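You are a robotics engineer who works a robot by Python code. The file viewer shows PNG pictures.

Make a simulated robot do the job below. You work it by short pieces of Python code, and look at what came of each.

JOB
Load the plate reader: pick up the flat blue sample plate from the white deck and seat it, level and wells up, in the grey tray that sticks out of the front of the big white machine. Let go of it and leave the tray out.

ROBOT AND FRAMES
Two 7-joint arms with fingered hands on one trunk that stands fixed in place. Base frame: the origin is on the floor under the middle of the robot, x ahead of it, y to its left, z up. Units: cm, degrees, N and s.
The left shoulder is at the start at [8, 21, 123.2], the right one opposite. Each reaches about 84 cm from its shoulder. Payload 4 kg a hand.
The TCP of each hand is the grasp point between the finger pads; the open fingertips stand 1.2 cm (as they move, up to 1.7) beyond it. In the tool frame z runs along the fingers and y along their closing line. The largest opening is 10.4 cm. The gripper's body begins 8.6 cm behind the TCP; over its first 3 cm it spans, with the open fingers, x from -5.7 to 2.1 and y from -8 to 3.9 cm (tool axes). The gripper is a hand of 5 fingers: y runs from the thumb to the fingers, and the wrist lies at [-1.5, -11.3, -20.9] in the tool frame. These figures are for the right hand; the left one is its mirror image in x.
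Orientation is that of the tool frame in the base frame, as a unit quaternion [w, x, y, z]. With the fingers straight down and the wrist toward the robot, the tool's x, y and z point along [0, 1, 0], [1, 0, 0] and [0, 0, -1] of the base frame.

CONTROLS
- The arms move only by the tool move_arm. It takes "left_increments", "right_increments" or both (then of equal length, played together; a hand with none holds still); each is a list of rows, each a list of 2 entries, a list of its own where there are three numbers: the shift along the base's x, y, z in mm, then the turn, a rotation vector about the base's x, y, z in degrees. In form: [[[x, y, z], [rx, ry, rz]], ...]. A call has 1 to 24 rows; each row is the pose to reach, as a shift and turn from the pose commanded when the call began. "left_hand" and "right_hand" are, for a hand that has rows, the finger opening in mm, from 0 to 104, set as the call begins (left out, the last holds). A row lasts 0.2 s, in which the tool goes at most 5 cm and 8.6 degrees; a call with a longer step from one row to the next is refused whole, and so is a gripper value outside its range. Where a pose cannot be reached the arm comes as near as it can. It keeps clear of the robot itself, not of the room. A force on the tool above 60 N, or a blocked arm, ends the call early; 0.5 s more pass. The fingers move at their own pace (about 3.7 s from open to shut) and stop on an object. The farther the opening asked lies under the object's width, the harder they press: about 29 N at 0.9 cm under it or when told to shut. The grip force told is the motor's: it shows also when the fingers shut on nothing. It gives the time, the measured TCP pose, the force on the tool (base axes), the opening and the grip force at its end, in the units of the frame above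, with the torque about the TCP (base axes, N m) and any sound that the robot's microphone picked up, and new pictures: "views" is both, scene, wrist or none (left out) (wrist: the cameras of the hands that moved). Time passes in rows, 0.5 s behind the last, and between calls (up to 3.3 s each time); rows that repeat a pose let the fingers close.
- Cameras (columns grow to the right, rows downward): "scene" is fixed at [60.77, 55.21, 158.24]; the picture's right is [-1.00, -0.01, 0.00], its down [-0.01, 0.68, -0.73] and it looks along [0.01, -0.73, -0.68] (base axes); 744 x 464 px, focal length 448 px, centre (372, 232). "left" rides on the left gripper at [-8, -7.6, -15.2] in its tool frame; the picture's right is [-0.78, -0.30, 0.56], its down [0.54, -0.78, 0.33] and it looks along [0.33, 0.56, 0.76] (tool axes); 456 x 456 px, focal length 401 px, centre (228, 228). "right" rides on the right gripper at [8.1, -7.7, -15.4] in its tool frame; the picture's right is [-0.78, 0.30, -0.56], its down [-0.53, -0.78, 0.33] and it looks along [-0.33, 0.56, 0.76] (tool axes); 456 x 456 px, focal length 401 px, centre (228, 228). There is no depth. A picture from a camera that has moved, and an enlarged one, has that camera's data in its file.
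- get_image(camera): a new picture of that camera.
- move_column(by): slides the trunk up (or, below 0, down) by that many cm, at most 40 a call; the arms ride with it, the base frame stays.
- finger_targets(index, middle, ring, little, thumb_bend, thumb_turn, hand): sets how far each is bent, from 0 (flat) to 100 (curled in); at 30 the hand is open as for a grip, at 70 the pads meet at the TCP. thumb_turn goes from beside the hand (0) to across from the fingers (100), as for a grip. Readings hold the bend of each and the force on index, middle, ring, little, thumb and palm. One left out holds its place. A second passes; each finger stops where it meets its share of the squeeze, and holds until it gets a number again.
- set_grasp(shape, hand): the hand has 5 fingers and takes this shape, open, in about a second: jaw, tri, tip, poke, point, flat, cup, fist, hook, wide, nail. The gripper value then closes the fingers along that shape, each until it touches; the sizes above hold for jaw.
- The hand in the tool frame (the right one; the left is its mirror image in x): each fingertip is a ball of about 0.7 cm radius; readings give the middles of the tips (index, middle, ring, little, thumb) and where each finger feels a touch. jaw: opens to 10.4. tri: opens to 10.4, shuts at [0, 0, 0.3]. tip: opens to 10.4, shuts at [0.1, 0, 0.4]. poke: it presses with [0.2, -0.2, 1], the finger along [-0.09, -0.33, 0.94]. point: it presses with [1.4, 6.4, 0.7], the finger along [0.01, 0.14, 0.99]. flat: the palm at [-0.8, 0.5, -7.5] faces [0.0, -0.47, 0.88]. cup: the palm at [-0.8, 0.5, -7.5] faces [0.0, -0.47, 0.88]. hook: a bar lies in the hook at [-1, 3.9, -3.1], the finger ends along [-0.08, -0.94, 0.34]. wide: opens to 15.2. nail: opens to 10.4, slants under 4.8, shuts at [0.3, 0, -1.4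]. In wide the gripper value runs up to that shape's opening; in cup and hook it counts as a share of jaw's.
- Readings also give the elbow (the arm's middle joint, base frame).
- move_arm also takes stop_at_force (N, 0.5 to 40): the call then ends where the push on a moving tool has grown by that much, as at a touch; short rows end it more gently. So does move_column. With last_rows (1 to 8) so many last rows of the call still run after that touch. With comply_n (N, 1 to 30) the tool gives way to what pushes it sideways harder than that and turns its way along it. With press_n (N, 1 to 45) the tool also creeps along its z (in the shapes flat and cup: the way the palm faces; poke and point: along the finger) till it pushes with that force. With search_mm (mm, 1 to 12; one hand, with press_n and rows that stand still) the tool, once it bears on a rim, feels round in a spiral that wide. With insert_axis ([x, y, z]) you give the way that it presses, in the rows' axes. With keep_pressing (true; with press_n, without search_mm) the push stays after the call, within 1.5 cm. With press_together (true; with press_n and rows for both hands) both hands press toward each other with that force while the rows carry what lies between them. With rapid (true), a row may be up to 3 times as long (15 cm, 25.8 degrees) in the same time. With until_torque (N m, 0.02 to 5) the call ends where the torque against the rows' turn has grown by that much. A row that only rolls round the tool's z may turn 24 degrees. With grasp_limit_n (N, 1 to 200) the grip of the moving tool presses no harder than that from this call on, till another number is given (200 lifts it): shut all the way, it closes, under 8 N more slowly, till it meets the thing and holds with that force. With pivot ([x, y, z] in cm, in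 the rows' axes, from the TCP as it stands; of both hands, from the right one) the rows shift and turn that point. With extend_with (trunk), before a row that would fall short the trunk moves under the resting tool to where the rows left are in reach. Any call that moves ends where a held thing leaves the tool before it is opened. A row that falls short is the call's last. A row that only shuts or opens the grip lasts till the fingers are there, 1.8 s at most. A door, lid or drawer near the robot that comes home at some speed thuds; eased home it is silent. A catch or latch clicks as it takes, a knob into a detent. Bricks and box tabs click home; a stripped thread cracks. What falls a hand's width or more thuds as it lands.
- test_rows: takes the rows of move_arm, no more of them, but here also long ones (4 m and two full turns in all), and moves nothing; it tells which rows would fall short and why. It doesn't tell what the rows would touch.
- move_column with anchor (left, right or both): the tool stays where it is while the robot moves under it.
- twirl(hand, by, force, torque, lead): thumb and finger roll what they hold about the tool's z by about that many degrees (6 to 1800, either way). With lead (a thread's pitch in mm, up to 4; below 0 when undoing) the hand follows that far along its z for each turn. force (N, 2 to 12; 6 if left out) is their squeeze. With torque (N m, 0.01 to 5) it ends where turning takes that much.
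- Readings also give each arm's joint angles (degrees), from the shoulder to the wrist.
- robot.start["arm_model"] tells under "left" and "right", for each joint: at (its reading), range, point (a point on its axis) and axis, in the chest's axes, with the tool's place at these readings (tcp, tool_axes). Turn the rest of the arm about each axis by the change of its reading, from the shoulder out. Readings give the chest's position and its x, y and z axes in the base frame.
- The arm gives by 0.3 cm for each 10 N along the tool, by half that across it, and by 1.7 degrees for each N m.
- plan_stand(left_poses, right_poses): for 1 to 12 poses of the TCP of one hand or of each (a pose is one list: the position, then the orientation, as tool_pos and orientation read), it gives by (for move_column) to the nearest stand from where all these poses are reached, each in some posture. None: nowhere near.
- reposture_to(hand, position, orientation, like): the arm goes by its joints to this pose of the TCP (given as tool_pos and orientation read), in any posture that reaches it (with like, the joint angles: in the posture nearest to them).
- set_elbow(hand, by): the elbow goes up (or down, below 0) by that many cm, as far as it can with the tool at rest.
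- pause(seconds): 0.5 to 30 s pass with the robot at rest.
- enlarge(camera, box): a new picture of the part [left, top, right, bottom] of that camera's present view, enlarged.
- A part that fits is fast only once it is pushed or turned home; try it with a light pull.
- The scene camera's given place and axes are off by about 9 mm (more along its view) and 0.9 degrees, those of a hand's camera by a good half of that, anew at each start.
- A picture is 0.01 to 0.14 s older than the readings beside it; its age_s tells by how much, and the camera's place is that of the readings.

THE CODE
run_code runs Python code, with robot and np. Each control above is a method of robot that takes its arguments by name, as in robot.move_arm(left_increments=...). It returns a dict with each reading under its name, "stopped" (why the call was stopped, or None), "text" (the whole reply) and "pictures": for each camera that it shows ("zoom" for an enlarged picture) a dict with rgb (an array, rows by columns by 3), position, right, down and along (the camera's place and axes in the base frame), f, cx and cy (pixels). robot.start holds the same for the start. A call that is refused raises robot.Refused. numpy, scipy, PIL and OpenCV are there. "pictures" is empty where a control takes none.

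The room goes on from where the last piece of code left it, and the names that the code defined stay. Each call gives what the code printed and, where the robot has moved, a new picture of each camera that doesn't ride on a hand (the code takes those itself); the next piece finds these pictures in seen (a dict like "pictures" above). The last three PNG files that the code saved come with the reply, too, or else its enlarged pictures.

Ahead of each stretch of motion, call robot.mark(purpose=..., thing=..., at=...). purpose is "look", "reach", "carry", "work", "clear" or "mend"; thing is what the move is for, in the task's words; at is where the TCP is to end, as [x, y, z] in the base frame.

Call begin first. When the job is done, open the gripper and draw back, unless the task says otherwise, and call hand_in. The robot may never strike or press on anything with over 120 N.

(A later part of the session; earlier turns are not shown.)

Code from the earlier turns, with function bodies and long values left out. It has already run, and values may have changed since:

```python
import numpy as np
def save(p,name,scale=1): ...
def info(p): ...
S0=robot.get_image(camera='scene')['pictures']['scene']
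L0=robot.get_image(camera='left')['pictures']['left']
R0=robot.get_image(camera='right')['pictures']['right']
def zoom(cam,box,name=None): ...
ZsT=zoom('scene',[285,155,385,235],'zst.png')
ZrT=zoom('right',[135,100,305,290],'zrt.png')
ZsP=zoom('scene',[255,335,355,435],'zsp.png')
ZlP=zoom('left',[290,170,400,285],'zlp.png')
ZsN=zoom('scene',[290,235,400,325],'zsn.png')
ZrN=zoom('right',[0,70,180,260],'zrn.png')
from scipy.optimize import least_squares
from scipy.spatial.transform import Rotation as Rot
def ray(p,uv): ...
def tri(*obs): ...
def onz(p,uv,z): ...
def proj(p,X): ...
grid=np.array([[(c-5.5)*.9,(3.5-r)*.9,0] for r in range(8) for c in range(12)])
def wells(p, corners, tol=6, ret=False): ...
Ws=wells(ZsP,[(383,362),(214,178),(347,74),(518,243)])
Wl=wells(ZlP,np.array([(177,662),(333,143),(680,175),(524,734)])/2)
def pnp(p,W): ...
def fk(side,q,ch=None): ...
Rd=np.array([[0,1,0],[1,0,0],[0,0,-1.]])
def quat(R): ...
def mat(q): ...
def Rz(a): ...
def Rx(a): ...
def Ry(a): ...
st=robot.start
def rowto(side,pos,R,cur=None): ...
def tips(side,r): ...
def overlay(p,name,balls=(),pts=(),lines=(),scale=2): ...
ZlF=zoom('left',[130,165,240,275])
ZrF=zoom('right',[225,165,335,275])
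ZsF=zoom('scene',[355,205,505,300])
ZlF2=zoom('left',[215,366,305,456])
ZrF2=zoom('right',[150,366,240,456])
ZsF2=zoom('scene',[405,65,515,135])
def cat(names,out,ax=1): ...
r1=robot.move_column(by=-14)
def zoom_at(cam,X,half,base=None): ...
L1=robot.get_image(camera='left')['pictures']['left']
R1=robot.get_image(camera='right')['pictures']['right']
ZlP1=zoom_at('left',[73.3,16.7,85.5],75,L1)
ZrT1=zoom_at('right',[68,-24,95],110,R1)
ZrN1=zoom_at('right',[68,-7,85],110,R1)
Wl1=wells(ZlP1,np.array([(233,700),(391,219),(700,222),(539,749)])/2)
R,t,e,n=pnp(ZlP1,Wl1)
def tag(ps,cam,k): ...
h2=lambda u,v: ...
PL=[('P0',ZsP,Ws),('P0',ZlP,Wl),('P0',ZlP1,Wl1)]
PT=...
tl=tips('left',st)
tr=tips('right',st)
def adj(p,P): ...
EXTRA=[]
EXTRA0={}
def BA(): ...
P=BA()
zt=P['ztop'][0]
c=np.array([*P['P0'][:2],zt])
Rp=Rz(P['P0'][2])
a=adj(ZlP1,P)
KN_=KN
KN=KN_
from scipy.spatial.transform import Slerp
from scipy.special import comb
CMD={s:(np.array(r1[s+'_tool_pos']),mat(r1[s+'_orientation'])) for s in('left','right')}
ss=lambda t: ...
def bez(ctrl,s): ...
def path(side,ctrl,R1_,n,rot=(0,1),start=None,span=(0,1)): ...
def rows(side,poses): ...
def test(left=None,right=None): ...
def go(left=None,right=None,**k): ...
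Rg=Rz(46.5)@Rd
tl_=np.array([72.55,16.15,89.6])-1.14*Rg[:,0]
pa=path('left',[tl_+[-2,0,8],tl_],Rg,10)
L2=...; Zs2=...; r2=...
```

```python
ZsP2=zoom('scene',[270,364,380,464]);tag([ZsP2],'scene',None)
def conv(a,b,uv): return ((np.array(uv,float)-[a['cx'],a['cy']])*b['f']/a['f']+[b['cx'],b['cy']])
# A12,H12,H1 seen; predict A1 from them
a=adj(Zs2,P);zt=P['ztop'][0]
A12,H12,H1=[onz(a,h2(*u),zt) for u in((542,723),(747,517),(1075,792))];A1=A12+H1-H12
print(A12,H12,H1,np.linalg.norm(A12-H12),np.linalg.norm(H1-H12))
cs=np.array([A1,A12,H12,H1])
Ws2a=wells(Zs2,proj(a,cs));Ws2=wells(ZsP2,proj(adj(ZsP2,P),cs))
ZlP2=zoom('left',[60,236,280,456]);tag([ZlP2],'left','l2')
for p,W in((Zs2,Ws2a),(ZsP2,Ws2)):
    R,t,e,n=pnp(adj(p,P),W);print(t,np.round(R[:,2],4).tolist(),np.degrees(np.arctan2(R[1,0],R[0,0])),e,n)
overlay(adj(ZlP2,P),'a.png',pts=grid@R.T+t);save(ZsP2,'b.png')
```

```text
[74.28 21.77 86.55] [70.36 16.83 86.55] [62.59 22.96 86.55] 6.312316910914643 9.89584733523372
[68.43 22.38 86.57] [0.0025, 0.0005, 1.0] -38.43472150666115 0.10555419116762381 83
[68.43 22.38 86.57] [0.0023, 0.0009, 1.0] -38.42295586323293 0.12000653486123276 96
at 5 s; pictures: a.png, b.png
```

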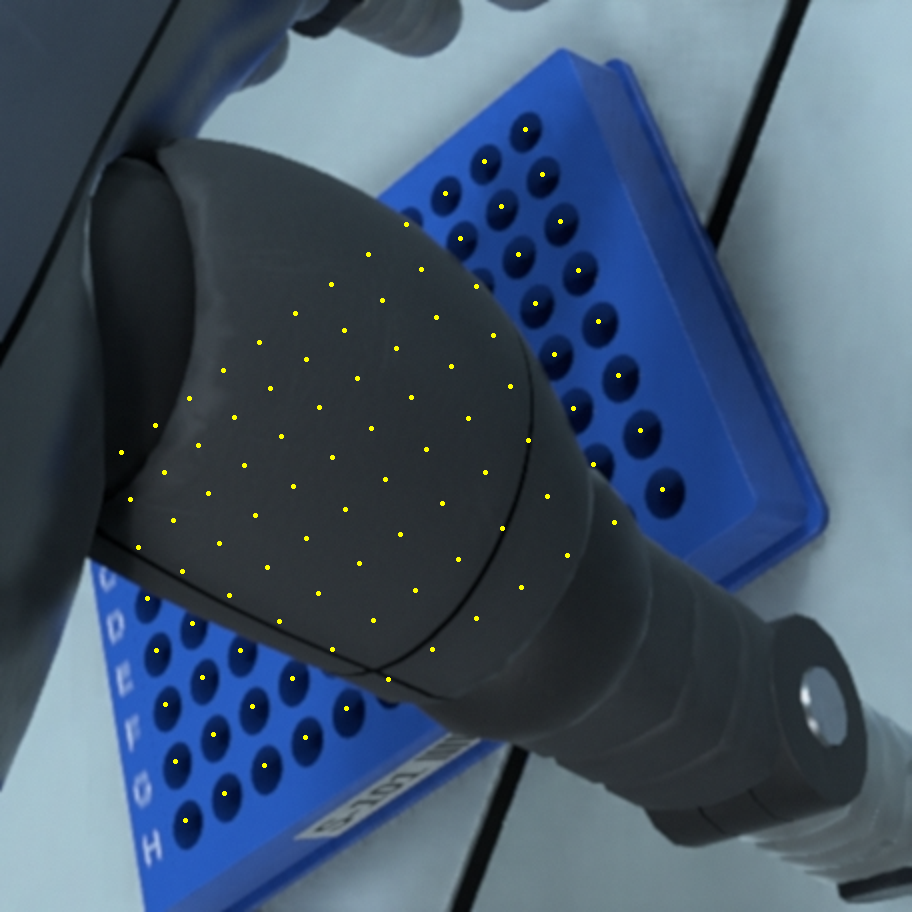

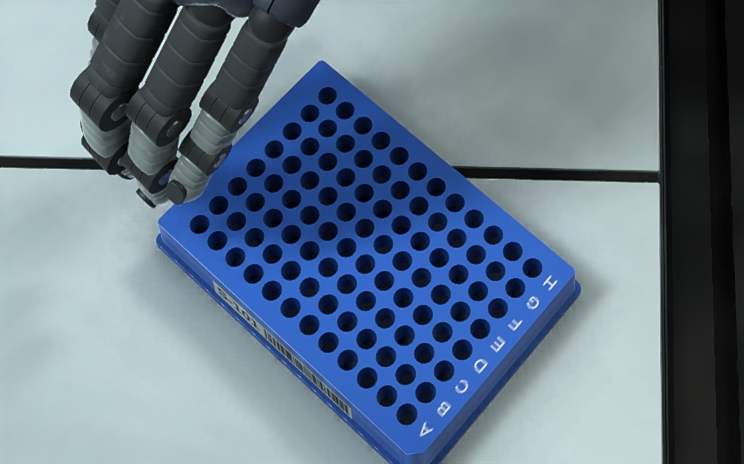

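```python
def wells_pred(p,R,t):
    return wells(p,proj(adj(p,P),grid[[0,11,95,84]]@R.T+t))
Wl2=wells_pred(ZlP2,R,t)
Rr,tt,e,n=pnp(adj(ZlP2,P),Wl2);print(tt,e,n)
PL+=[('P1',ZsP2,Ws2),('P1',ZlP2,Wl2)]
P=BA()
Rg=Rz(P['P1'][2]+90)@Ry(-1.0)@Rd
tl_=np.array([*P['P1'][:2],88.9])-0.5*Rg[:,0]
pa=path('left',[tl_+[0,0,1.2],tl_],Rg,6)
if test(left=pa):
    robot.mark(purpose='reach',thing='blue sample plate',at=[tl_[0],tl_[1],86.7])
    r3=go(left=pa,left_hand=96)
    ZlP3=zoom('left',[100,176,380,456]);Zs3=zoom('scene',[270,364,380,464])
    tag([ZlP3],'left','l3');tag([Zs3],'scene',None)
    def plate_lines(R,t,h=1.5):
        rect=lambda a,b,z:np.array([[a,b,z],[a,-b,z],[-a,-b,z],[-a,b,z],[a,b,z]])@R.T+t
        return [rect(6.19,4.075,0),rect(6.39,4.275,-h)]
    R=Rz(P['P1'][2]);t=np.array([*P['P1'][:2],P['ztop'][0]])
    overlay(adj(ZlP3,P),'a.png',tips('left',r3),grid@R.T+t,plate_lines(R,t));overlay(adj(Zs3,P),'b.png',tips('left',r3),grid@R.T+t,plate_lines(R,t))
```

```text
[68.38 22.35 86.53] 0.13790171334193888 22
cost 29.740281278577488 935
scene [-0.49 -0.02  0.9   0.14  0.37 -1.08] +- [0.12 0.1  0.07 0.06 0.1  0.07]
left [ 0.13 -0.24 -1.49 -0.13 -0.01  0.  ] +- [0.06 0.05 0.06 0.08 0.06 0.09]
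right [-0.11 -0.26 -0.48  0.19 -0.37 -0.26] +- [0.09 0.11 0.17 0.24 0.17 0.18]
l0 [-0.    0.03 -0.   -0.08 -0.03 -0.05] +- [0.03 0.03 0.03 0.04 0.05 0.04]
l2 [-0.01 -0.02 -0.    0.01  0.01 -0.  ] +- [0.03 0.03 0.03 0.05 0.05 0.04]
r0 [-0.01 -0.   -0.    0.01 -0.01  0.01] +- [0.04 0.04 0.04 0.05 0.05 0.06]
r1 [ 0.01  0.01 -0.01 -0.02 -0.   -0.02] +- [0.04 0.04 0.04 0.05 0.05 0.06]
l1 [ 0.01 -0.05 -0.01  0.09  0.02  0.05] +- [0.03 0.03 0.03 0.05 0.05 0.04]
P0 [ 72.51  16.06 -43.53] +- [0.05 0.05 0.1 ]
P1 [ 68.43  22.34 -38.4 ] +- [0.05 0.05 0.1 ]
ztop [86.55] +- [0.07]
scale [1.] +- [0.]
screw [73.49 -0.17 85.67] +- [0.08 0.15 0.22]
screw2 [ 73.41 -12.62  85.74] +- [0.36 0.17 0.44]
ncorner [74.83  1.01 85.49] +- [0.08 0.15 0.22]
sg1 [68.12 -2.82 85.94] +- [0.08 0.15 0.2 ]
sg2 [68.14 -9.98 85.84] +- [0.08 0.15 0.19]
tg1 [ 73.74 -20.92  95.93] +- [0.1  0.15 0.16]
tg2 [ 73.76 -28.12  95.88] +- [0.12 0.18 0.17]
tg3 [ 72.2  -17.67  96.  ] +- [0.09 0.14 0.15]
lip [ 62.44 -16.65  98.97] +- [0.08 0.12 0.13]
every row is in reach
left fingertips at the last pose, as now bent (base frame): [[72.8, 26.2, 88.7], [71.5, 27.3, 88.6], [70.3, 28.5, 89.0], [68.9, 29.1, 90.9], [65.1, 17.4, 88.6]]
left aim [68.82 22.03 88.9 ] rot err [ 0.22  0.03 -0.03]
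stopped: None
clock: 6.9
left_tool_pos: [68.58, 22.09, 88.85]
left_orientation: [0.002, 0.329, 0.944, 0.01]
left_wrist_force: [-0.7, 0.0, -0.7]
left_torque: [0.03, 0.0, 0.01]
left_finger_gap: 9.53
left_gripper_force: 0.0
left_shape: jaw
left_bend: [33.0, 33.0, 33.0, 33.0, 34.0, 98.0]
left_finger forces: [0.1, 0.1, 0.1, 0.0, 0.0, 0.0]
left_fingertips: [[-0.6, 5.46, 0.41], [1.05, 5.48, 0.33], [2.7, 5.6, 0.04], [4.31, 5.51, -1.79], [0.01, -5.63, 0.3]]
left_joint angles: [12.3, 74.8, -53.3, 51.1, 16.0, -96.9, 72.0]
left_elbow: [35.54, 28.92, 100.1]
left joints allow a turn about the tool's z of: [120.0, -40.0]
trunk travel left (down, up): [-46.7, 37.3]
chest position: [0.48, -0.02, 109.06]
chest axes: [[1.0, 0.0, -0.0033], [0.0, 1.0, 0.0004], [0.0033, -0.0004, 1.0]]
at 7 s; pictures: scene, a.png, b.png
```

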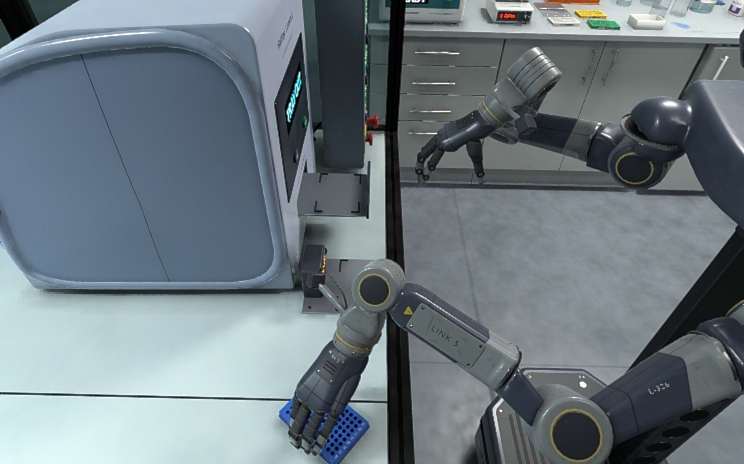

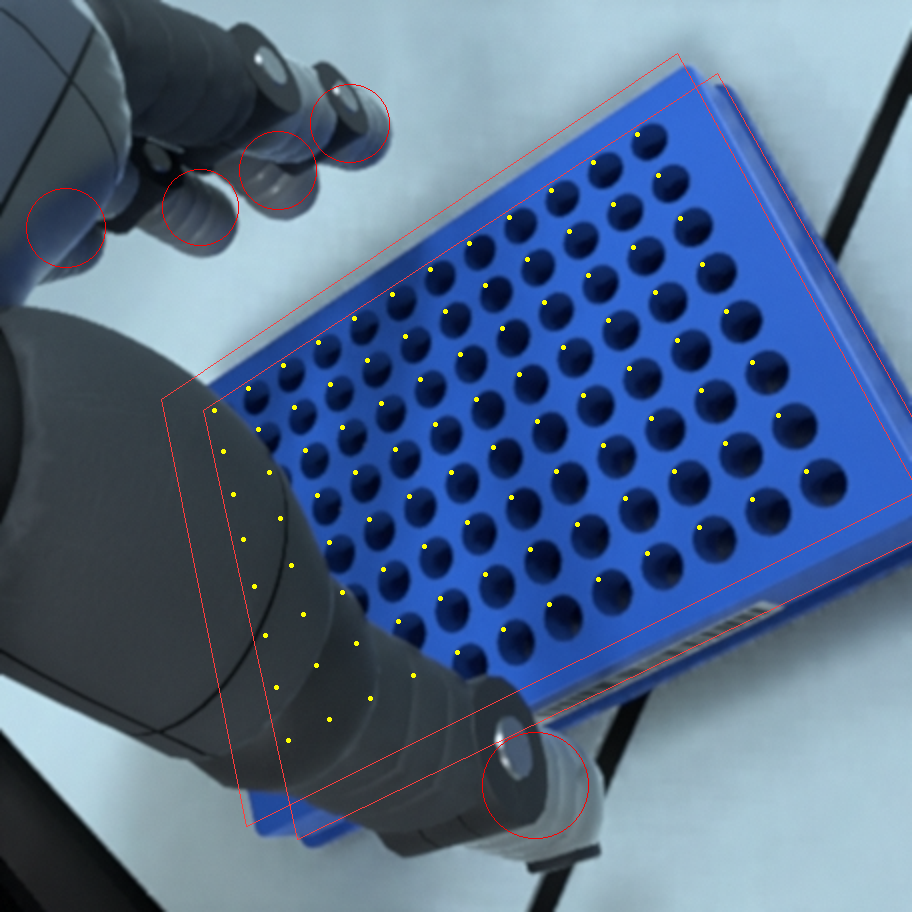

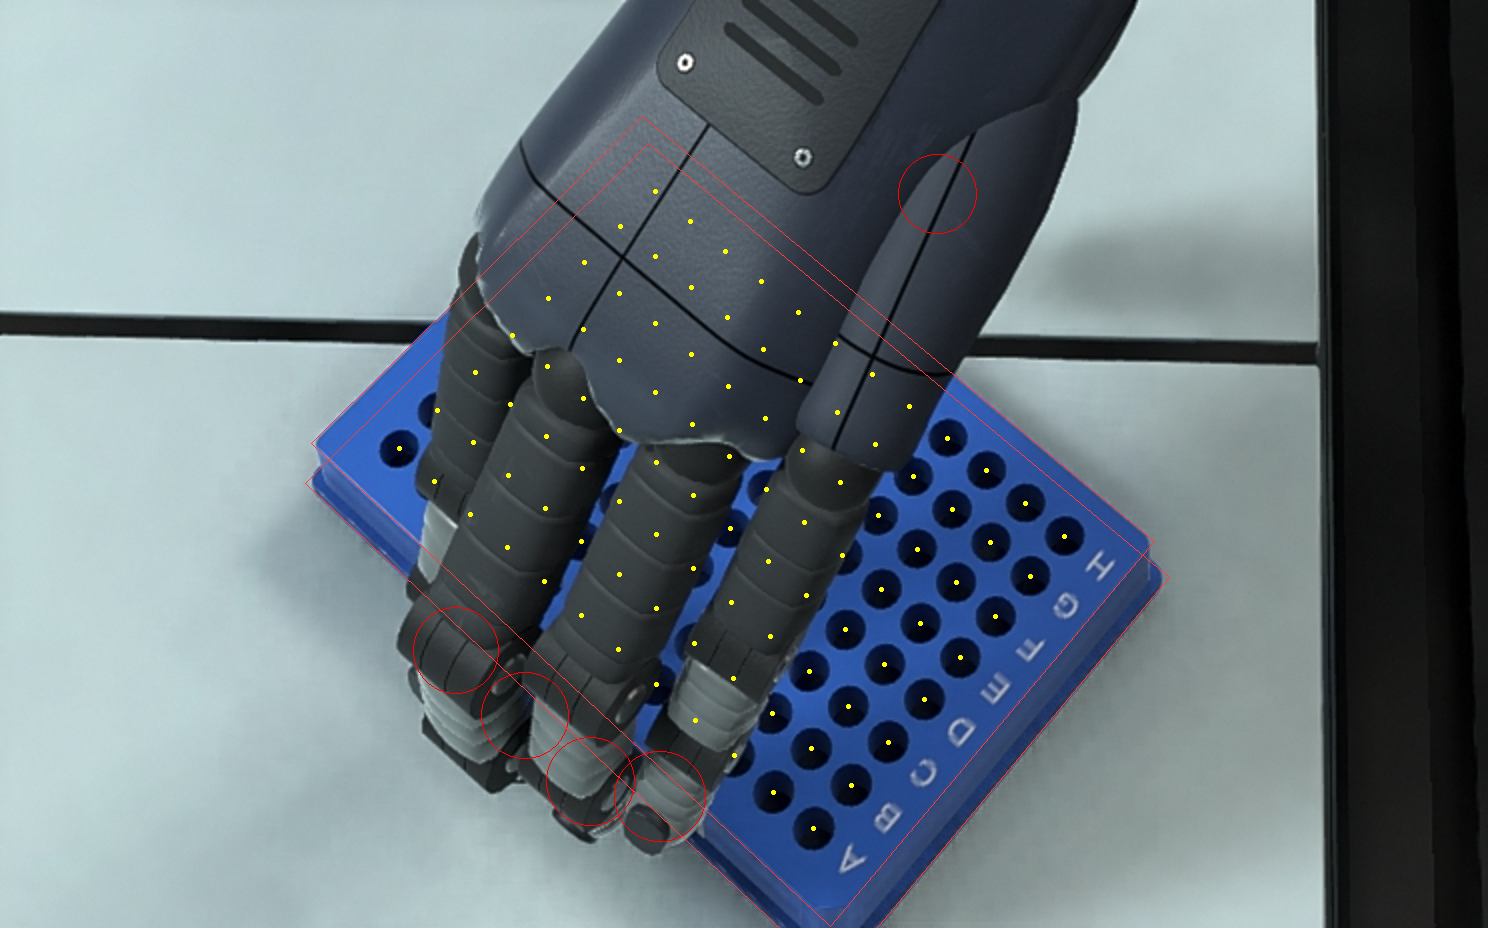

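```python
def CM(p): return np.stack([p['right'],p['down'],p['along']],1)
def mount(side,p,r):
    T=mat(r[side+'_orientation']);return T.T@(p['position']-np.array(r[side+'_tool_pos'])),T.T@CM(p)
now=robot.get_image(camera='left');print(now.keys());print(now['text'][:600])
MS={}
for side,l in(('left',[(L0,st),(L1,r1),(L2,r2),(ZlP3,r3)]),('right',[(R0,st),(R1,r1)])):
    ms=[mount(side,p,r) for p,r in l]
    for a,b in ms: print(side,a,Rot.from_matrix(b).as_euler('xyz',degrees=True))
    MS[side]=(np.mean([a for a,b in ms],0),Rot.from_matrix([b for a,b in ms]).mean().as_matrix())
Wl3=wells(ZlP3,proj(adj(ZlP3,P),grid[[0,11,95,84]]@R.T+t)+np.array([[3.5,4],[6,3.5],[8.5,5.5],[5,5.5]]))
Rr,tt,e,n=pnp(adj(ZlP3,P),Wl3);print(tt,t,e,n,Rot.from_matrix(Rr).as_euler('xyz',degrees=True))
for r in(st,r1,r2,r3): print(r['right_tool_pos'],r['right_orientation'],r['right_joint angles'])
print(robot.get_image(camera='right')['pictures']['right']['position'],R1['position'])
```

```text
dict_keys(['stopped', 'text', 'taken', 'pictures'])
taken
left [ -8.2   -7.5  -15.22] [  23.48  -33.93 -158.99]
left [ -8.05  -7.61 -15.14] [  23.46  -33.92 -159.17]
left [ -7.97  -7.37 -15.21] [  23.51  -33.86 -158.99]
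left [ -8.17  -7.64 -15.22] [  23.41  -33.79 -159.12]
right [  8.23  -7.85 -15.54] [ 23.65  33.76 159.28]
right [  8.26  -7.8  -15.46] [ 23.57  33.72 159.22]
[68.36 22.05 86.53] [68.43 22.34 86.55] 0.14491663062163979 71 [ -0.06   0.04 -38.21]
[45.95, -18.23, 118.91] [0.0, 0.707, 0.708, -0.001] [40.2, 85.8, -44.6, 110.1, 64.1, -115.5, 50.2]
[45.94, -18.2, 104.94] [0.0, 0.707, 0.708, -0.001] [40.1, 85.8, -44.6, 110.0, 64.1, -115.6, 50.1]
[45.8, -18.29, 104.88] [0.0, 0.707, 0.708, -0.001] [40.2, 85.7, -44.6, 110.1, 64.0, -115.6, 50.2]
[45.81, -18.27, 104.87] [0.0, 0.707, 0.708, -0.001] [40.2, 85.7, -44.6, 110.1, 64.0, -115.5, 50.1]
[ 38.25 -10.11 120.25] [ 38.15  -9.93 120.4 ]
at 7 s; pictures: none, as the robot has not moved
```

```python
MS['left']=(np.array([-8.04,-7.56,-15.2]),MS['left'][1]);MS['right']=(np.array([8.14,-7.74,-15.44]),MS['right'][1])
def tool_of(p):
    m,M=MS[p['cam']];T=CM(p)@M.T;T=Rot.from_matrix(T).as_matrix();return p['position']-T@m,T
def fuse(ps,side,k,r):
    tag(ps,side,k)
    for p in ps:
        if 'raw' not in p:p['raw']=p['position'].copy()
        p['position']=p['raw'];o,T=tool_of(p);p['position']=p['raw']+(np.array(r[side+'_tool_pos'])-o)/2
fuse([L0,ZlP,ZlF,ZlF2],'left','l0',st);fuse([R0,ZrT,ZrN,ZrF,ZrF2],'right','r0',st)
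fuse([L1,ZlP1],'left','l1',r1);fuse([R1,ZrT1,ZrN1],'right','r1',r1);fuse([L2,ZlP2],'left','l2',r2);fuse([ZlP3],'left','l3',r3)
def ctips(p,r):
    o,T=tool_of(p);return np.array(r[p['cam']+'_fingertips'])@T.T+o
tl=ctips(L0,st);tr=ctips(R0,st)
KN=[(ZlF,h2(623,376),tl[0],.1),(ZlF,h2(450,507),tl[1],.1),(ZlF,h2(244,605),tl[2],.1),(ZlF2,h2(558,715),tl[4],.25),
(ZrF,h2(232,386),tr[0],.1),(ZrF,h2(412,525),tr[1],.1),(ZrF,h2(622,626),tr[2],.1),(ZrF2,h2(353,770),tr[4],.25),
(ZsF,h2(1232,577),tl[4],.18),(ZsF,h2(230,710),tl[2],.18),(ZsF2,h2(1211,691),tr[4],.18),(ZsF2,h2(340,693),tr[0],.18),
(Zs2,h2(820,239),ctips(L2,r2)[4],.18),(Zs2,h2(520,655),ctips(L2,r2)[3],.18),(Zs3,h2(660,812),ctips(ZlP3,r3)[3],.18)]
PL+=[('P1',ZlP3,Wl3)]
def BA(show=True):
    P={c:np.zeros(6) for c in('scene','left','right')}
    ks={p['k'] for _,p,_ in PL}|{p['k'] for o in PT.values() for p,_ in o}|set(XK);ks.discard(None);ks=sorted(ks)
    for k in ks:P[k]=np.zeros(6)
    for n,p,W in PL:
        R,t,_,_=pnp(p,W);P[n]=np.array([t[0],t[1],np.degrees(np.arctan2(R[1,0],R[0,0]))])
    P['ztop']=np.array([86.5])
    for n,o in PT.items():P[n]=tri(*o)[0]
    for n,v in EXTRA0.items():P[n]=np.array(v,float)
    names=list(P);ix=np.cumsum([0]+[len(P[n]) for n in names])
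    un=lambda x:{n:x[ix[i]:ix[i+1]] for i,n in enumerate(names)}
    def res(x):
        P=un(x);r=[P['scene']/np.array([.6,.6,1.,.6,.6,.6]),P['left']/np.array([.33,.33,.7,.33,.33,.33]),P['right']/np.array([.33,.33,.7,.33,.33,.33])]
        for k in ks:r.append(P[k]/np.array([.08,.08,.08,.07,.07,.07]))
        for n,p,W in PL:
            ok=~np.isnan(W[:,0]);X=grid[ok]@Rz(P[n][2]).T+[P[n][0],P[n][1],P['ztop'][0]]
            r.append(((proj(adj(p,P),X)-W[ok])/.4).ravel())
        for n,o in PT.items():
            for p,uv in o:r.append((proj(adj(p,P),P[n])-uv)/1.)
        for p,uv,X,s in KN:
            q=dict(p);q['k']=None;q=adj(q,P);r.append((proj(q,X)-uv)*((X-q['position'])@q['along'])/q['f']/s)
        for f in EXTRA:r.append(np.atleast_1d(f(P)))
        return np.concatenate(r)
    s=least_squares(res,np.concatenate([P[n] for n in names]))
    sd=un(np.sqrt(np.diag(np.linalg.inv(s.jac.T@s.jac))));P=un(s.x)
    print('cost',s.cost,len(s.fun))
    if show:
        for n in names:print(n,P[n],'+-',sd[n])
    return P
XK=[]
P=BA()
def rigid(p): q=dict(p);q['k']=None;return adj(q,P)
def plate_in_tool(p,W):
    Rr,tt,e,n=pnp(rigid(p),W);o,T=tool_of(p);return T.T@(tt-o),T.T@Rr
pt_,Rt_=plate_in_tool(ZlP3,Wl3);print('plate in tool',pt_,np.round(Rt_,3).tolist())
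print('tips in plate frame',(np.array(r3['left_fingertips'])-pt_)@Rt_,'tcp',-pt_@Rt_)
```

```text
cost 35.21638767994496 1088
scene [-0.61 -0.11  1.01  0.13  0.45 -0.97] +- [0.12 0.1  0.07 0.06 0.1  0.08]
left [ 0.18 -0.31 -1.49 -0.    0.06  0.12] +- [0.06 0.05 0.07 0.08 0.07 0.1 ]
right [-0.16 -0.28 -0.51  0.17 -0.27 -0.2 ] +- [0.1  0.12 0.19 0.27 0.18 0.19]
l0 [ 0.03  0.01  0.   -0.06 -0.03 -0.09] +- [0.06 0.05 0.05 0.05 0.05 0.04]
l1 [ 0.03 -0.05 -0.01  0.03  0.01  0.05] +- [0.05 0.05 0.05 0.05 0.05 0.04]
l2 [ 0.   -0.02 -0.04 -0.02  0.01 -0.03] +- [0.05 0.05 0.05 0.06 0.06 0.04]
l3 [-0.05 -0.03  0.01  0.07  0.02  0.08] +- [0.05 0.05 0.04 0.06 0.06 0.05]
r0 [-0.03  0.01 -0.01  0.01 -0.01  0.02] +- [0.07 0.07 0.07 0.06 0.06 0.06]
r1 [ 0.01  0.01 -0.01 -0.02 -0.01 -0.02] +- [0.06 0.07 0.07 0.07 0.06 0.06]
P0 [ 72.57  15.9  -43.68] +- [0.05 0.06 0.12]
P1 [ 68.51  22.19 -38.52] +- [0.05 0.06 0.12]
ztop [86.55] +- [0.07]
screw [73.5  -0.26 85.75] +- [0.09 0.17 0.24]
screw2 [ 73.4  -12.7   85.82] +- [0.36 0.19 0.45]
ncorner [74.84  0.91 85.57] +- [0.09 0.17 0.25]
sg1 [68.14 -2.9  86.02] +- [0.08 0.17 0.22]
sg2 [ 68.14 -10.05  85.92] +- [0.09 0.17 0.21]
tg1 [ 73.7  -20.97  96.01] +- [0.11 0.17 0.18]
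tg2 [ 73.7  -28.16  95.97] +- [0.13 0.21 0.18]
tg3 [ 72.17 -17.72  96.08] +- [0.1  0.16 0.17]
lip [ 62.42 -16.69  99.04] +- [0.09 0.14 0.14]
plate in tool [ 0.17 -0.02  2.33] [[-1.0, -0.001, 0.001], [-0.001, 1.0, 0.02], [-0.001, 0.02, -1.0]]
tips in plate frame [[ 0.77  5.44  2.02]
 [-0.88  5.46  2.11]
 [-2.53  5.57  2.4 ]
 [-4.14  5.44  4.23]
 [ 0.17 -5.65  1.92]] tcp [ 0.17 -0.03  2.33]
at 7 s; pictures: none, as the robot has not moved
```

```python
p0,R0_=CMD['left'];Rg=Rz(51.55)@Rd
tg=p0+0.3*Rg[:,0]+0.05*Rg[:,1]+[0,0,-2.45]
robot.mark(purpose='reach',thing='blue sample plate',at=tg.tolist())
r4=go(left=path('left',[tg],Rg,5),stop_at_force=6)
if not r4['stopped']:
    r5=go(left=[CMD['left']],left_hand=70,grasp_limit_n=12)
    ZlP5=zoom('left',[120,120,456,456]);Zs5=zoom('scene',[270,364,380,464]);fuse([ZlP5],'left','l5',r5);tag([Zs5],'scene',None)
    R=Rz(P['P1'][2]);t=np.array([*P['P1'][:2],P['ztop'][0]])
    overlay(adj(ZlP5,P),'a.png',ctips(ZlP5,r5),grid@R.T+t);overlay(adj(Zs5,P),'b.png',ctips(ZlP5,r5),grid@R.T+t)
```

```text
left aim [68.62 22.25 86.45] rot err [0.29 0.14 0.02]
stopped: None
clock: 8.5
left_tool_pos: [68.56, 22.26, 86.43]
left_orientation: [-0.002, 0.329, 0.944, 0.002]
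left_wrist_force: [-0.7, -0.7, 0.4]
left_torque: [0.0, 0.0, -0.02]
left_finger_gap: 9.53
left_gripper_force: 0.1
left_shape: jaw
left_bend: [33.0, 33.0, 33.0, 33.0, 34.0, 98.0]
left_finger forces: [0.1, 0.1, 0.0, 0.0, 0.0, 0.0]
left_fingertips: [[-0.6, 5.46, 0.41], [1.05, 5.48, 0.33], [2.7, 5.6, 0.04], [4.31, 5.51, -1.79], [0.01, -5.63, 0.3]]
left_joint angles: [13.1, 72.7, -54.9, 50.7, 16.8, -94.7, 73.1]
left_elbow: [35.4, 28.99, 99.37]
left joints allow a turn about the tool's z of: [120.0, -40.0]
trunk travel left (down, up): [-46.7, 37.3]
chest position: [0.42, -0.02, 109.31]
chest axes: [[1.0, 0.0, -0.0032], [0.0, 1.0, 0.0003], [0.0032, -0.0003, 1.0]]
left aim [68.62 22.25 86.45] rot err [ 0.36 -0.    0.02]
stopped: None
clock: 9.8
left_tool_pos: [68.56, 22.25, 86.43]
left_orientation: [-0.001, 0.329, 0.944, 0.003]
left_wrist_force: [0.5, 0.1, 0.4]
left_mean force: [0.04, 0.01, 0.0]
left_torque: [-0.01, 0.02, 0.01]
left_finger_gap: 8.04
left_gripper_force: 12.2
left_shape: jaw
left_bend: [39.0, 39.0, 40.0, 44.0, 40.0, 98.0]
left_finger forces: [4.6, 3.8, 2.1, 0.0, 10.7, 0.1]
left_fingertips: [[-0.6, 4.66, 0.48], [1.16, 4.74, 0.41], [2.82, 4.69, 0.02], [4.18, 4.44, -1.24], [-0.05, -4.47, 0.44]]
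left_touch: [[-0.6, 4.25, 0.31], [1.07, 4.24, 0.37], [2.82, 4.17, -0.04], -, [-0.13, -4.0, 0.37]]
left_joint angles: [13.1, 72.7, -54.9, 50.8, 16.8, -94.7, 73.1]
left_elbow: [35.4, 28.99, 99.37]
left joints allow a turn about the tool's z of: [120.0, -40.0]
trunk travel left (down, up): [-46.7, 37.3]
chest position: [0.43, -0.01, 109.31]
chest axes: [[1.0, 0.0, -0.0033], [0.0, 1.0, 0.0003], [0.0033, -0.0003, 1.0]]
at 10 s; pictures: scene, a.png, b.png
```

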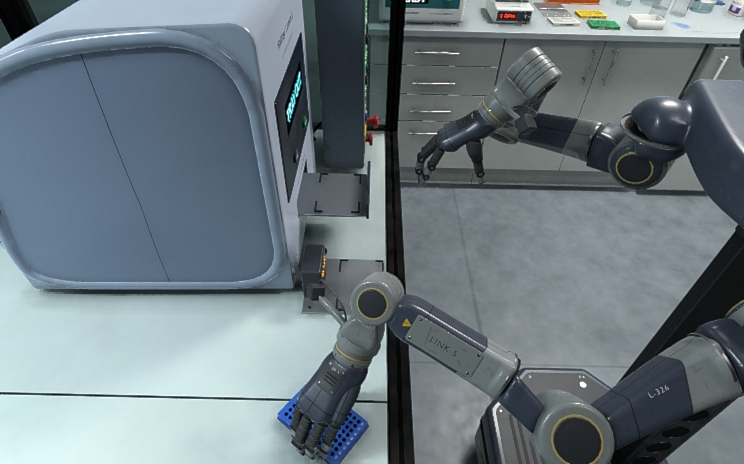

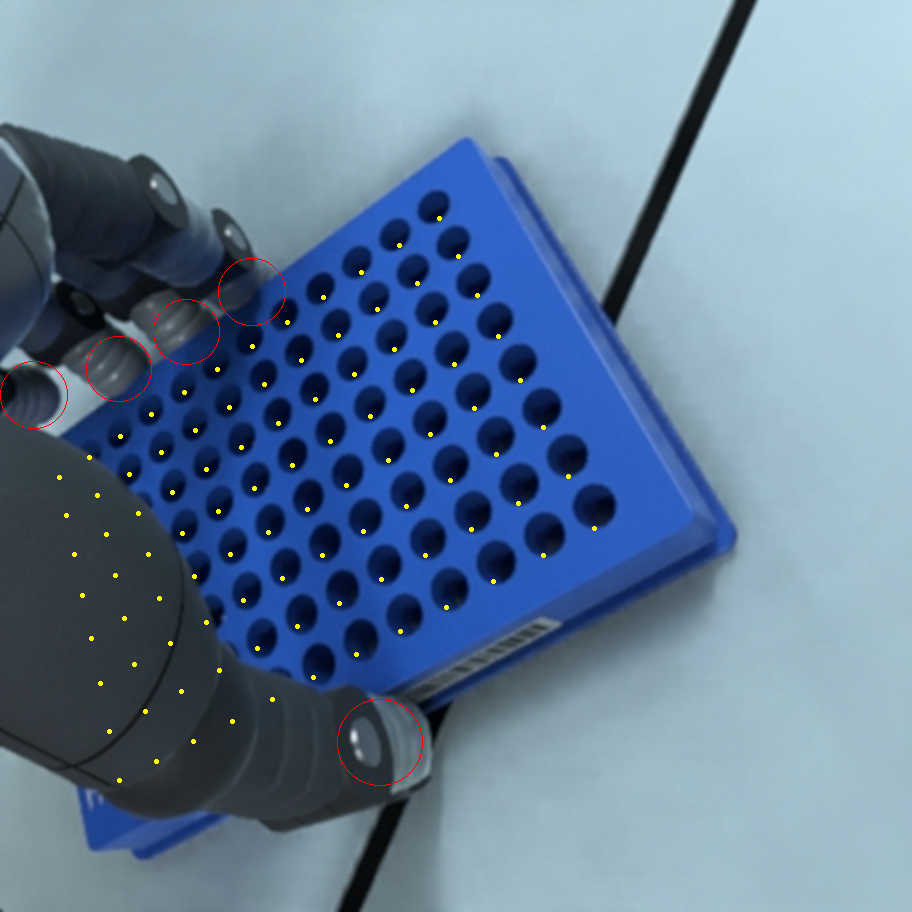

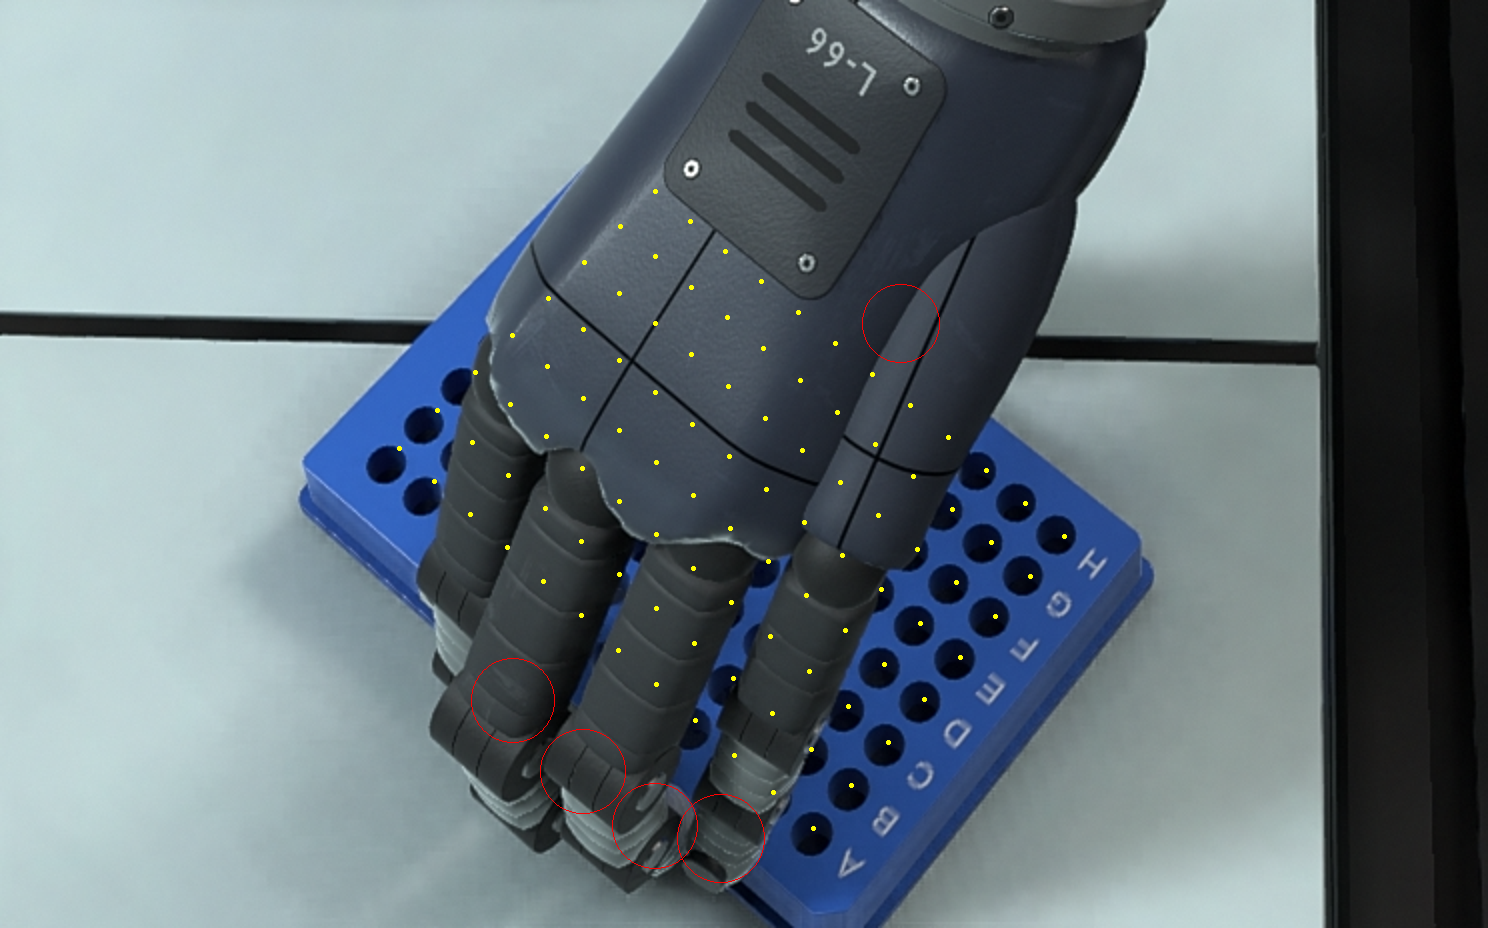

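```python
Rg2=Rz(25)@Rd;tg2=np.array([67.1,10.6,86.45])
print(robot.plan_stand(right_poses=[[66.8,11.4,86.45]+quat(Rg2),[69,-24,97]+quat(Rd),[68,-20,103]+quat(Rd)])['text'])
p0=CMD['left'][0]
pa=path('left',[p0+[0,0,3.5],tg2+[0,0,3.5],tg2+[0,0,.5]],Rg2,8,rot=(.1,.9))+[(tg2+[0,0,.2],Rg2),(tg2,Rg2)]
if test(left=pa):
    robot.mark(purpose='carry',thing='blue sample plate',at=tg2.tolist())
    r6=go(left=pa)
    ZlP6=zoom('left',[120,120,456,456]);fuse([ZlP6],'left','l6',r6)
    Wl5=wells(ZlP5,proj(adj(ZlP5,P),grid[[0,11,95,84]]@R.T+t)+np.array([[0,-2],[-2.5,-6],[0,-11],[3,-4]]))
    Rr,tt,e,n=pnp(ZlP5,Wl5);Wl6=wells(ZlP6,proj(ZlP5,grid[[0,11,95,84]]@Rr.T+tt))
    for p,W in((ZlP5,Wl5),(ZlP6,Wl6)):
        a,b=plate_in_tool(p,W);Rr,tt,e,n=pnp(rigid(p),W);print(a,np.round(b,3).tolist(),tt,Rot.from_matrix(Rr).as_euler('xyz',degrees=True),e,n)
    save(ZlP6,'a.png',2)
```

```text
by: 0.0
every row is in reach
left fingertips at the last pose, as now bent (base frame): [[71.5, 12.1, 86.0], [70.8, 13.6, 86.1], [70.1, 15.1, 86.5], [69.2, 16.3, 87.8], [63.0, 8.6, 86.0]]
left aim [67.1  10.6  86.45] rot err [0.16 0.04 0.07]
stopped: None
clock: 12.1
left_tool_pos: [66.98, 10.69, 86.31]
left_orientation: [-0.001, 0.537, 0.844, 0.001]
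left_wrist_force: [-0.1, 0.9, -0.6]
left_torque: [-0.01, -0.01, -0.01]
left_finger_gap: 8.04
left_gripper_force: 12.1
left_shape: jaw
left_bend: [39.0, 39.0, 40.0, 44.0, 40.0, 99.0]
left_finger forces: [4.6, 4.3, 2.2, 0.0, 11.1, 0.0]
left_fingertips: [[-0.6, 4.66, 0.48], [1.16, 4.74, 0.41], [2.82, 4.69, 0.02], [4.18, 4.44, -1.24], [-0.02, -4.42, 0.29]]
left_touch: [[-0.61, 4.23, 0.24], [1.05, 4.13, 0.4], [2.75, 4.17, 0.03], -, [-0.03, -4.03, 0.39]]
left_joint angles: [8.9, 70.1, -56.5, 60.9, 21.5, -89.6, 60.9]
left_elbow: [35.1, 26.8, 97.72]
left joints allow a turn about the tool's z of: [110.0, -50.0]
trunk travel left (down, up): [-46.7, 37.3]
chest position: [0.32, -0.07, 109.1]
chest axes: [[1.0, 0.0, -0.0033], [0.0, 1.0, 0.0005], [0.0033, -0.0005, 1.0]]
[-0.12  0.1  -0.14] [[-1.0, 0.023, 0.001], [0.023, 1.0, 0.003], [-0.001, 0.003, -1.0]] [68.67 22.28 86.52] [  0.14   0.12 -36.99] 0.14762941553917117 62
[-0.1   0.08 -0.16] [[-1.0, 0.01, 0.006], [0.01, 1.0, 0.008], [-0.006, 0.008, -1.0]] [67.06 10.66 86.55] [ -0.35  -0.19 -64.2 ] 0.19166074915705114 61
at 12 s; pictures: scene, a.png
```

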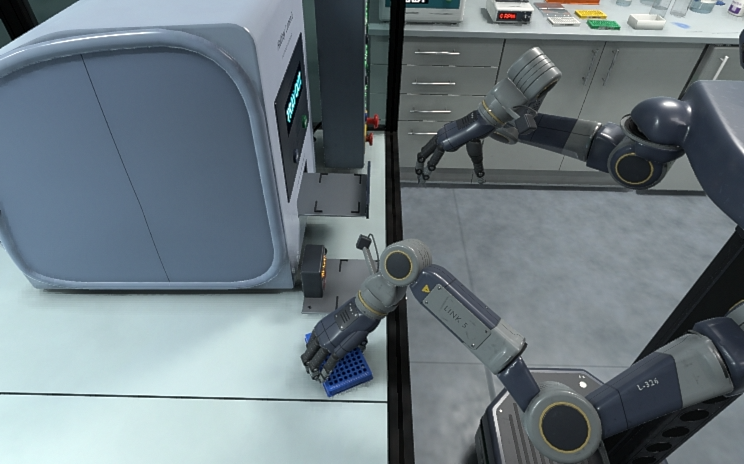

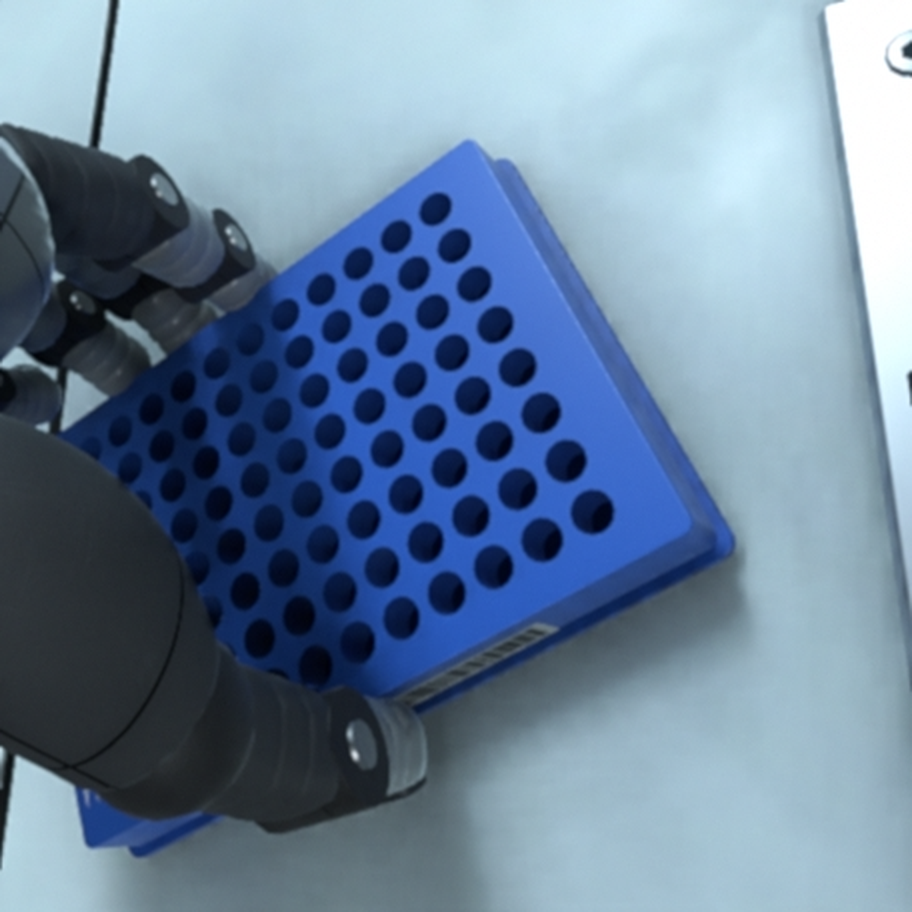

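```python
def body(side,pose):
    s=1 if side=='right' else -1
    B=np.array([[0,6,0],[0,-6,0],[-4,5.7,-2],[-1,2,-8],[-1.5,-5,-14],[-1.5,-11.3,-20.9],[8.1,-7.7,-15.4]])*[s,1,1]
    X=B@pose[1].T+pose[0];sh=np.array([8,-21*s,109.])
    return np.vstack([X,X[5]*.8+sh*.2,X[5]*.6+sh*.4])
p0=CMD['left'][0];lend=np.array([52,30,101.])
pl=path('left',[p0+[0,0,9],p0+[0,0,13],lend],Rz(10)@Rd,15,rot=(.2,.8),span=(0,.8))
RgR=Rz(25.8)@Rd;tr_=np.array([67.06,10.66,88.9])+0.4*RgR[:,0]
pr=path('right',[[54,-2,103],tr_+[-.5,-.5,7],tr_],RgR,15,rot=(.2,.95),span=(.2,1))
print([round(float(np.linalg.norm(body('left',a)[:,None]-body('right',b)[None],axis=2).min())) for a,b in zip(pl,pr)])
if test(left=pl,right=pr):
    robot.mark(purpose='clear',thing='blue sample plate',at=lend.tolist())
    r7=go(left=[CMD['left']],left_hand=96)
    robot.mark(purpose='reach',thing='blue sample plate',at=[tr_[0],tr_[1],86.45])
    r8=go(left=pl,right=pr,right_hand=96)
    ZrP8=zoom('right',[30,130,356,456]);Zs8=zoom('scene',[285,305,395,405]);fuse([ZrP8],'right','r8',r8);tag([Zs8],'scene',None)
    R=Rz(-64.2);t=np.array([67.06,10.66,86.55])
    overlay(adj(ZrP8,P),'a.png',ctips(ZrP8,r8),grid@R.T+t);overlay(adj(Zs8,P),'b.png',ctips(ZrP8,r8),grid@R.T+t)
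```

```text
[22, 22, 22, 22, 22, 21, 18, 14, 12, 11, 12, 13, 15, 16, 16]
every row is in reach
left fingertips at the last pose, as now bent (base frame): [[56.6, 30.2, 100.5], [56.3, 31.9, 100.6], [56.0, 33.6, 101.0], [55.5, 34.9, 102.3], [47.5, 29.2, 100.7]]
right fingertips at the last pose, as now bent (base frame): [[71.7, 14.1, 88.6], [72.5, 12.6, 88.5], [73.2, 11.1, 88.9], [73.7, 9.7, 90.8], [61.4, 8.5, 88.7]]
left aim [67.1  10.6  86.45] rot err [0.16 0.04 0.16]
stopped: None
clock: 13.3
left_tool_pos: [66.97, 10.7, 86.34]
left_orientation: [-0.001, 0.536, 0.844, 0.001]
left_wrist_force: [-0.3, 0.2, -0.5]
left_mean force: [-0.07, 0.01, -0.27]
left_torque: [0.01, 0.03, 0.01]
left_finger_gap: 9.71
left_gripper_force: 0.1
left_shape: jaw
left_bend: [33.0, 33.0, 33.0, 34.0, 32.0, 98.0]
left_finger forces: [0.0, 0.0, 0.0, 0.0, 0.1, 0.0]
left_fingertips: [[-0.63, 5.42, 0.34], [1.13, 5.52, 0.44], [2.79, 5.63, -0.02], [4.34, 5.51, -1.78], [-0.05, -5.51, 0.35]]
left_joint angles: [8.9, 70.1, -56.5, 60.9, 21.5, -89.6, 60.9]
left_elbow: [35.1, 26.8, 97.72]
left joints allow a turn about the tool's z of: [110.0, -50.0]
trunk travel left (down, up): [-46.7, 37.3]
chest position: [0.32, -0.08, 109.1]
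chest axes: [[1.0, 0.0, -0.0032], [0.0, 1.0, 0.0005], [0.0032, -0.0005, 1.0]]
Traceback (most recent call last):
  File "code18", line 16, in <module>
    r8=go(left=pl,right=pr,right_hand=96)
  File "code11", line 24, in go
    r=robot.move_arm(**kw,**k)
Refused: row 9 steps farther than a row can; nothing moved
at 13 s; pictures: scene
```

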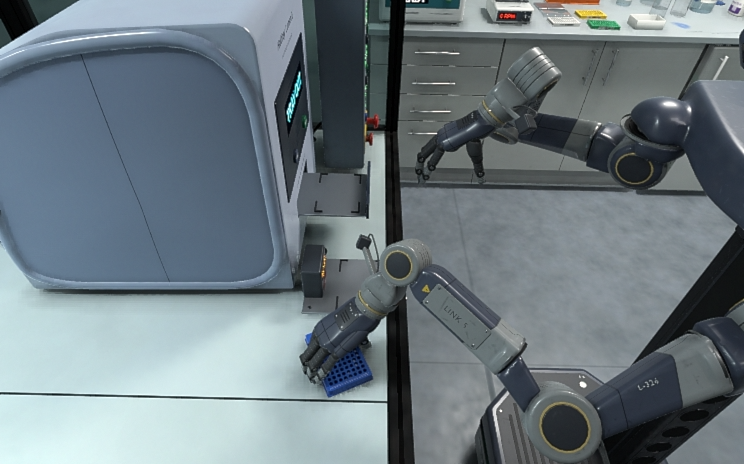

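```python
pl=path('left',[p0+[0,0,9],p0+[0,0,13],lend],Rz(10)@Rd,17,rot=(.18,.7),span=(0,.7))
pr=path('right',[[54,-2,103],tr_+[-.5,-.5,7],tr_],RgR,17,rot=(.2,.95),span=(.18,1))
print([round(float(np.linalg.norm(body('left',a)[:,None]-body('right',b)[None],axis=2).min())) for a,b in zip(pl,pr)])
for v in(pl,pr):print(np.linalg.norm(np.diff([a for a,b in v],axis=0),axis=1).max())
print([a-p0 for a,b in pl[:3]])
if test(left=pl,right=pr):
    robot.mark(purpose='reach',thing='blue sample plate',at=[tr_[0],tr_[1],86.45])
    r8=go(left=pl,right=pr,right_hand=96)
    ZrP8=zoom('right',[30,130,356,456]);Zs8=zoom('scene',[285,305,395,405]);fuse([ZrP8],'right','r8',r8);tag([Zs8],'scene',None)
    R=Rz(-64.2);t=np.array([67.06,10.66,86.55])
    overlay(adj(ZrP8,P),'a.png',ctips(ZrP8,r8),grid@R.T+t);overlay(adj(Zs8,P),'b.png',ctips(ZrP8,r8),grid@R.T+t)
```

```text
[22, 22, 22, 22, 22, 22, 20, 17, 15, 14, 13, 13, 13, 14, 15, 17, 16]
4.142457112145987
4.4011663878521174
[array([-0.  ,  0.  ,  0.66]), array([-0.01,  0.02,  2.5 ]), array([-0.16,  0.21,  5.25])]
every row is in reach
left fingertips at the last pose, as now bent (base frame): [[57.3, 30.4, 100.6], [57.1, 32.1, 100.6], [56.9, 33.7, 101.0], [56.6, 35.2, 102.8], [46.5, 29.0, 100.7]]
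right fingertips at the last pose, as now bent (base frame): [[71.7, 14.1, 88.6], [72.5, 12.6, 88.5], [73.2, 11.1, 88.9], [73.7, 9.7, 90.8], [61.4, 8.5, 88.7]]
left aim [ 52.  30. 101.] rot err [ 0.25 -0.06  0.23]
right aim [66.89 11.02 88.9 ] rot err [-0.13  0.22 -0.07]
stopped: None
clock: 17.9
left_tool_pos: [51.83, 29.97, 101.02]
left_orientation: [-0.001, 0.641, 0.767, 0.002]
left_wrist_force: [0.0, 0.7, -0.9]
left_torque: [-0.01, -0.01, -0.01]
left_finger_gap: 9.63
left_gripper_force: 0.2
left_shape: jaw
left_bend: [33.0, 33.0, 33.0, 33.0, 33.0, 98.0]
left_finger forces: [0.0, 0.0, 0.0, 0.0, 0.1, 0.1]
left_fingertips: [[-0.63, 5.42, 0.34], [1.13, 5.52, 0.44], [2.79, 5.63, -0.02], [4.34, 5.51, -1.78], [-0.03, -5.59, 0.24]]
left_joint angles: [54.4, 80.1, -51.3, 100.3, 56.5, -102.4, 37.7]
left_elbow: [23.86, 45.87, 102.69]
right_tool_pos: [66.74, 11.0, 89.0]
right_orientation: [-0.001, 0.532, 0.847, -0.002]
right_wrist_force: [-0.3, 0.8, 0.6]
right_torque: [0.0, -0.01, 0.02]
right_finger_gap: 9.6
right_gripper_force: 0.1
right_shape: jaw
right_bend: [33.0, 33.0, 33.0, 33.0, 33.0, 98.0]
right_finger forces: [0.1, 0.1, 0.0, 0.1, 0.1, 0.1]
right_fingertips: [[0.61, 5.53, 0.39], [-1.15, 5.54, 0.35], [-2.8, 5.5, -0.05], [-4.22, 5.53, -1.77], [-0.05, -5.67, 0.32]]
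right_joint angles: [-9.1, 84.6, -72.1, 39.4, 58.6, -62.5, 23.4]
right_elbow: [37.84, -18.05, 105.79]
left joints allow a turn about the tool's z of: [120.0, -50.0]
right joints allow a turn about the tool's z of: [50.0, -40.0]
trunk travel left (down, up): [-46.7, 37.3]
chest position: [0.37, 0.19, 109.19]
chest axes: [[1.0, 0.0, -0.0032], [0.0, 1.0, -0.0012], [0.0032, 0.0012, 1.0]]
at 18 s; pictures: scene, a.png, b.png
```

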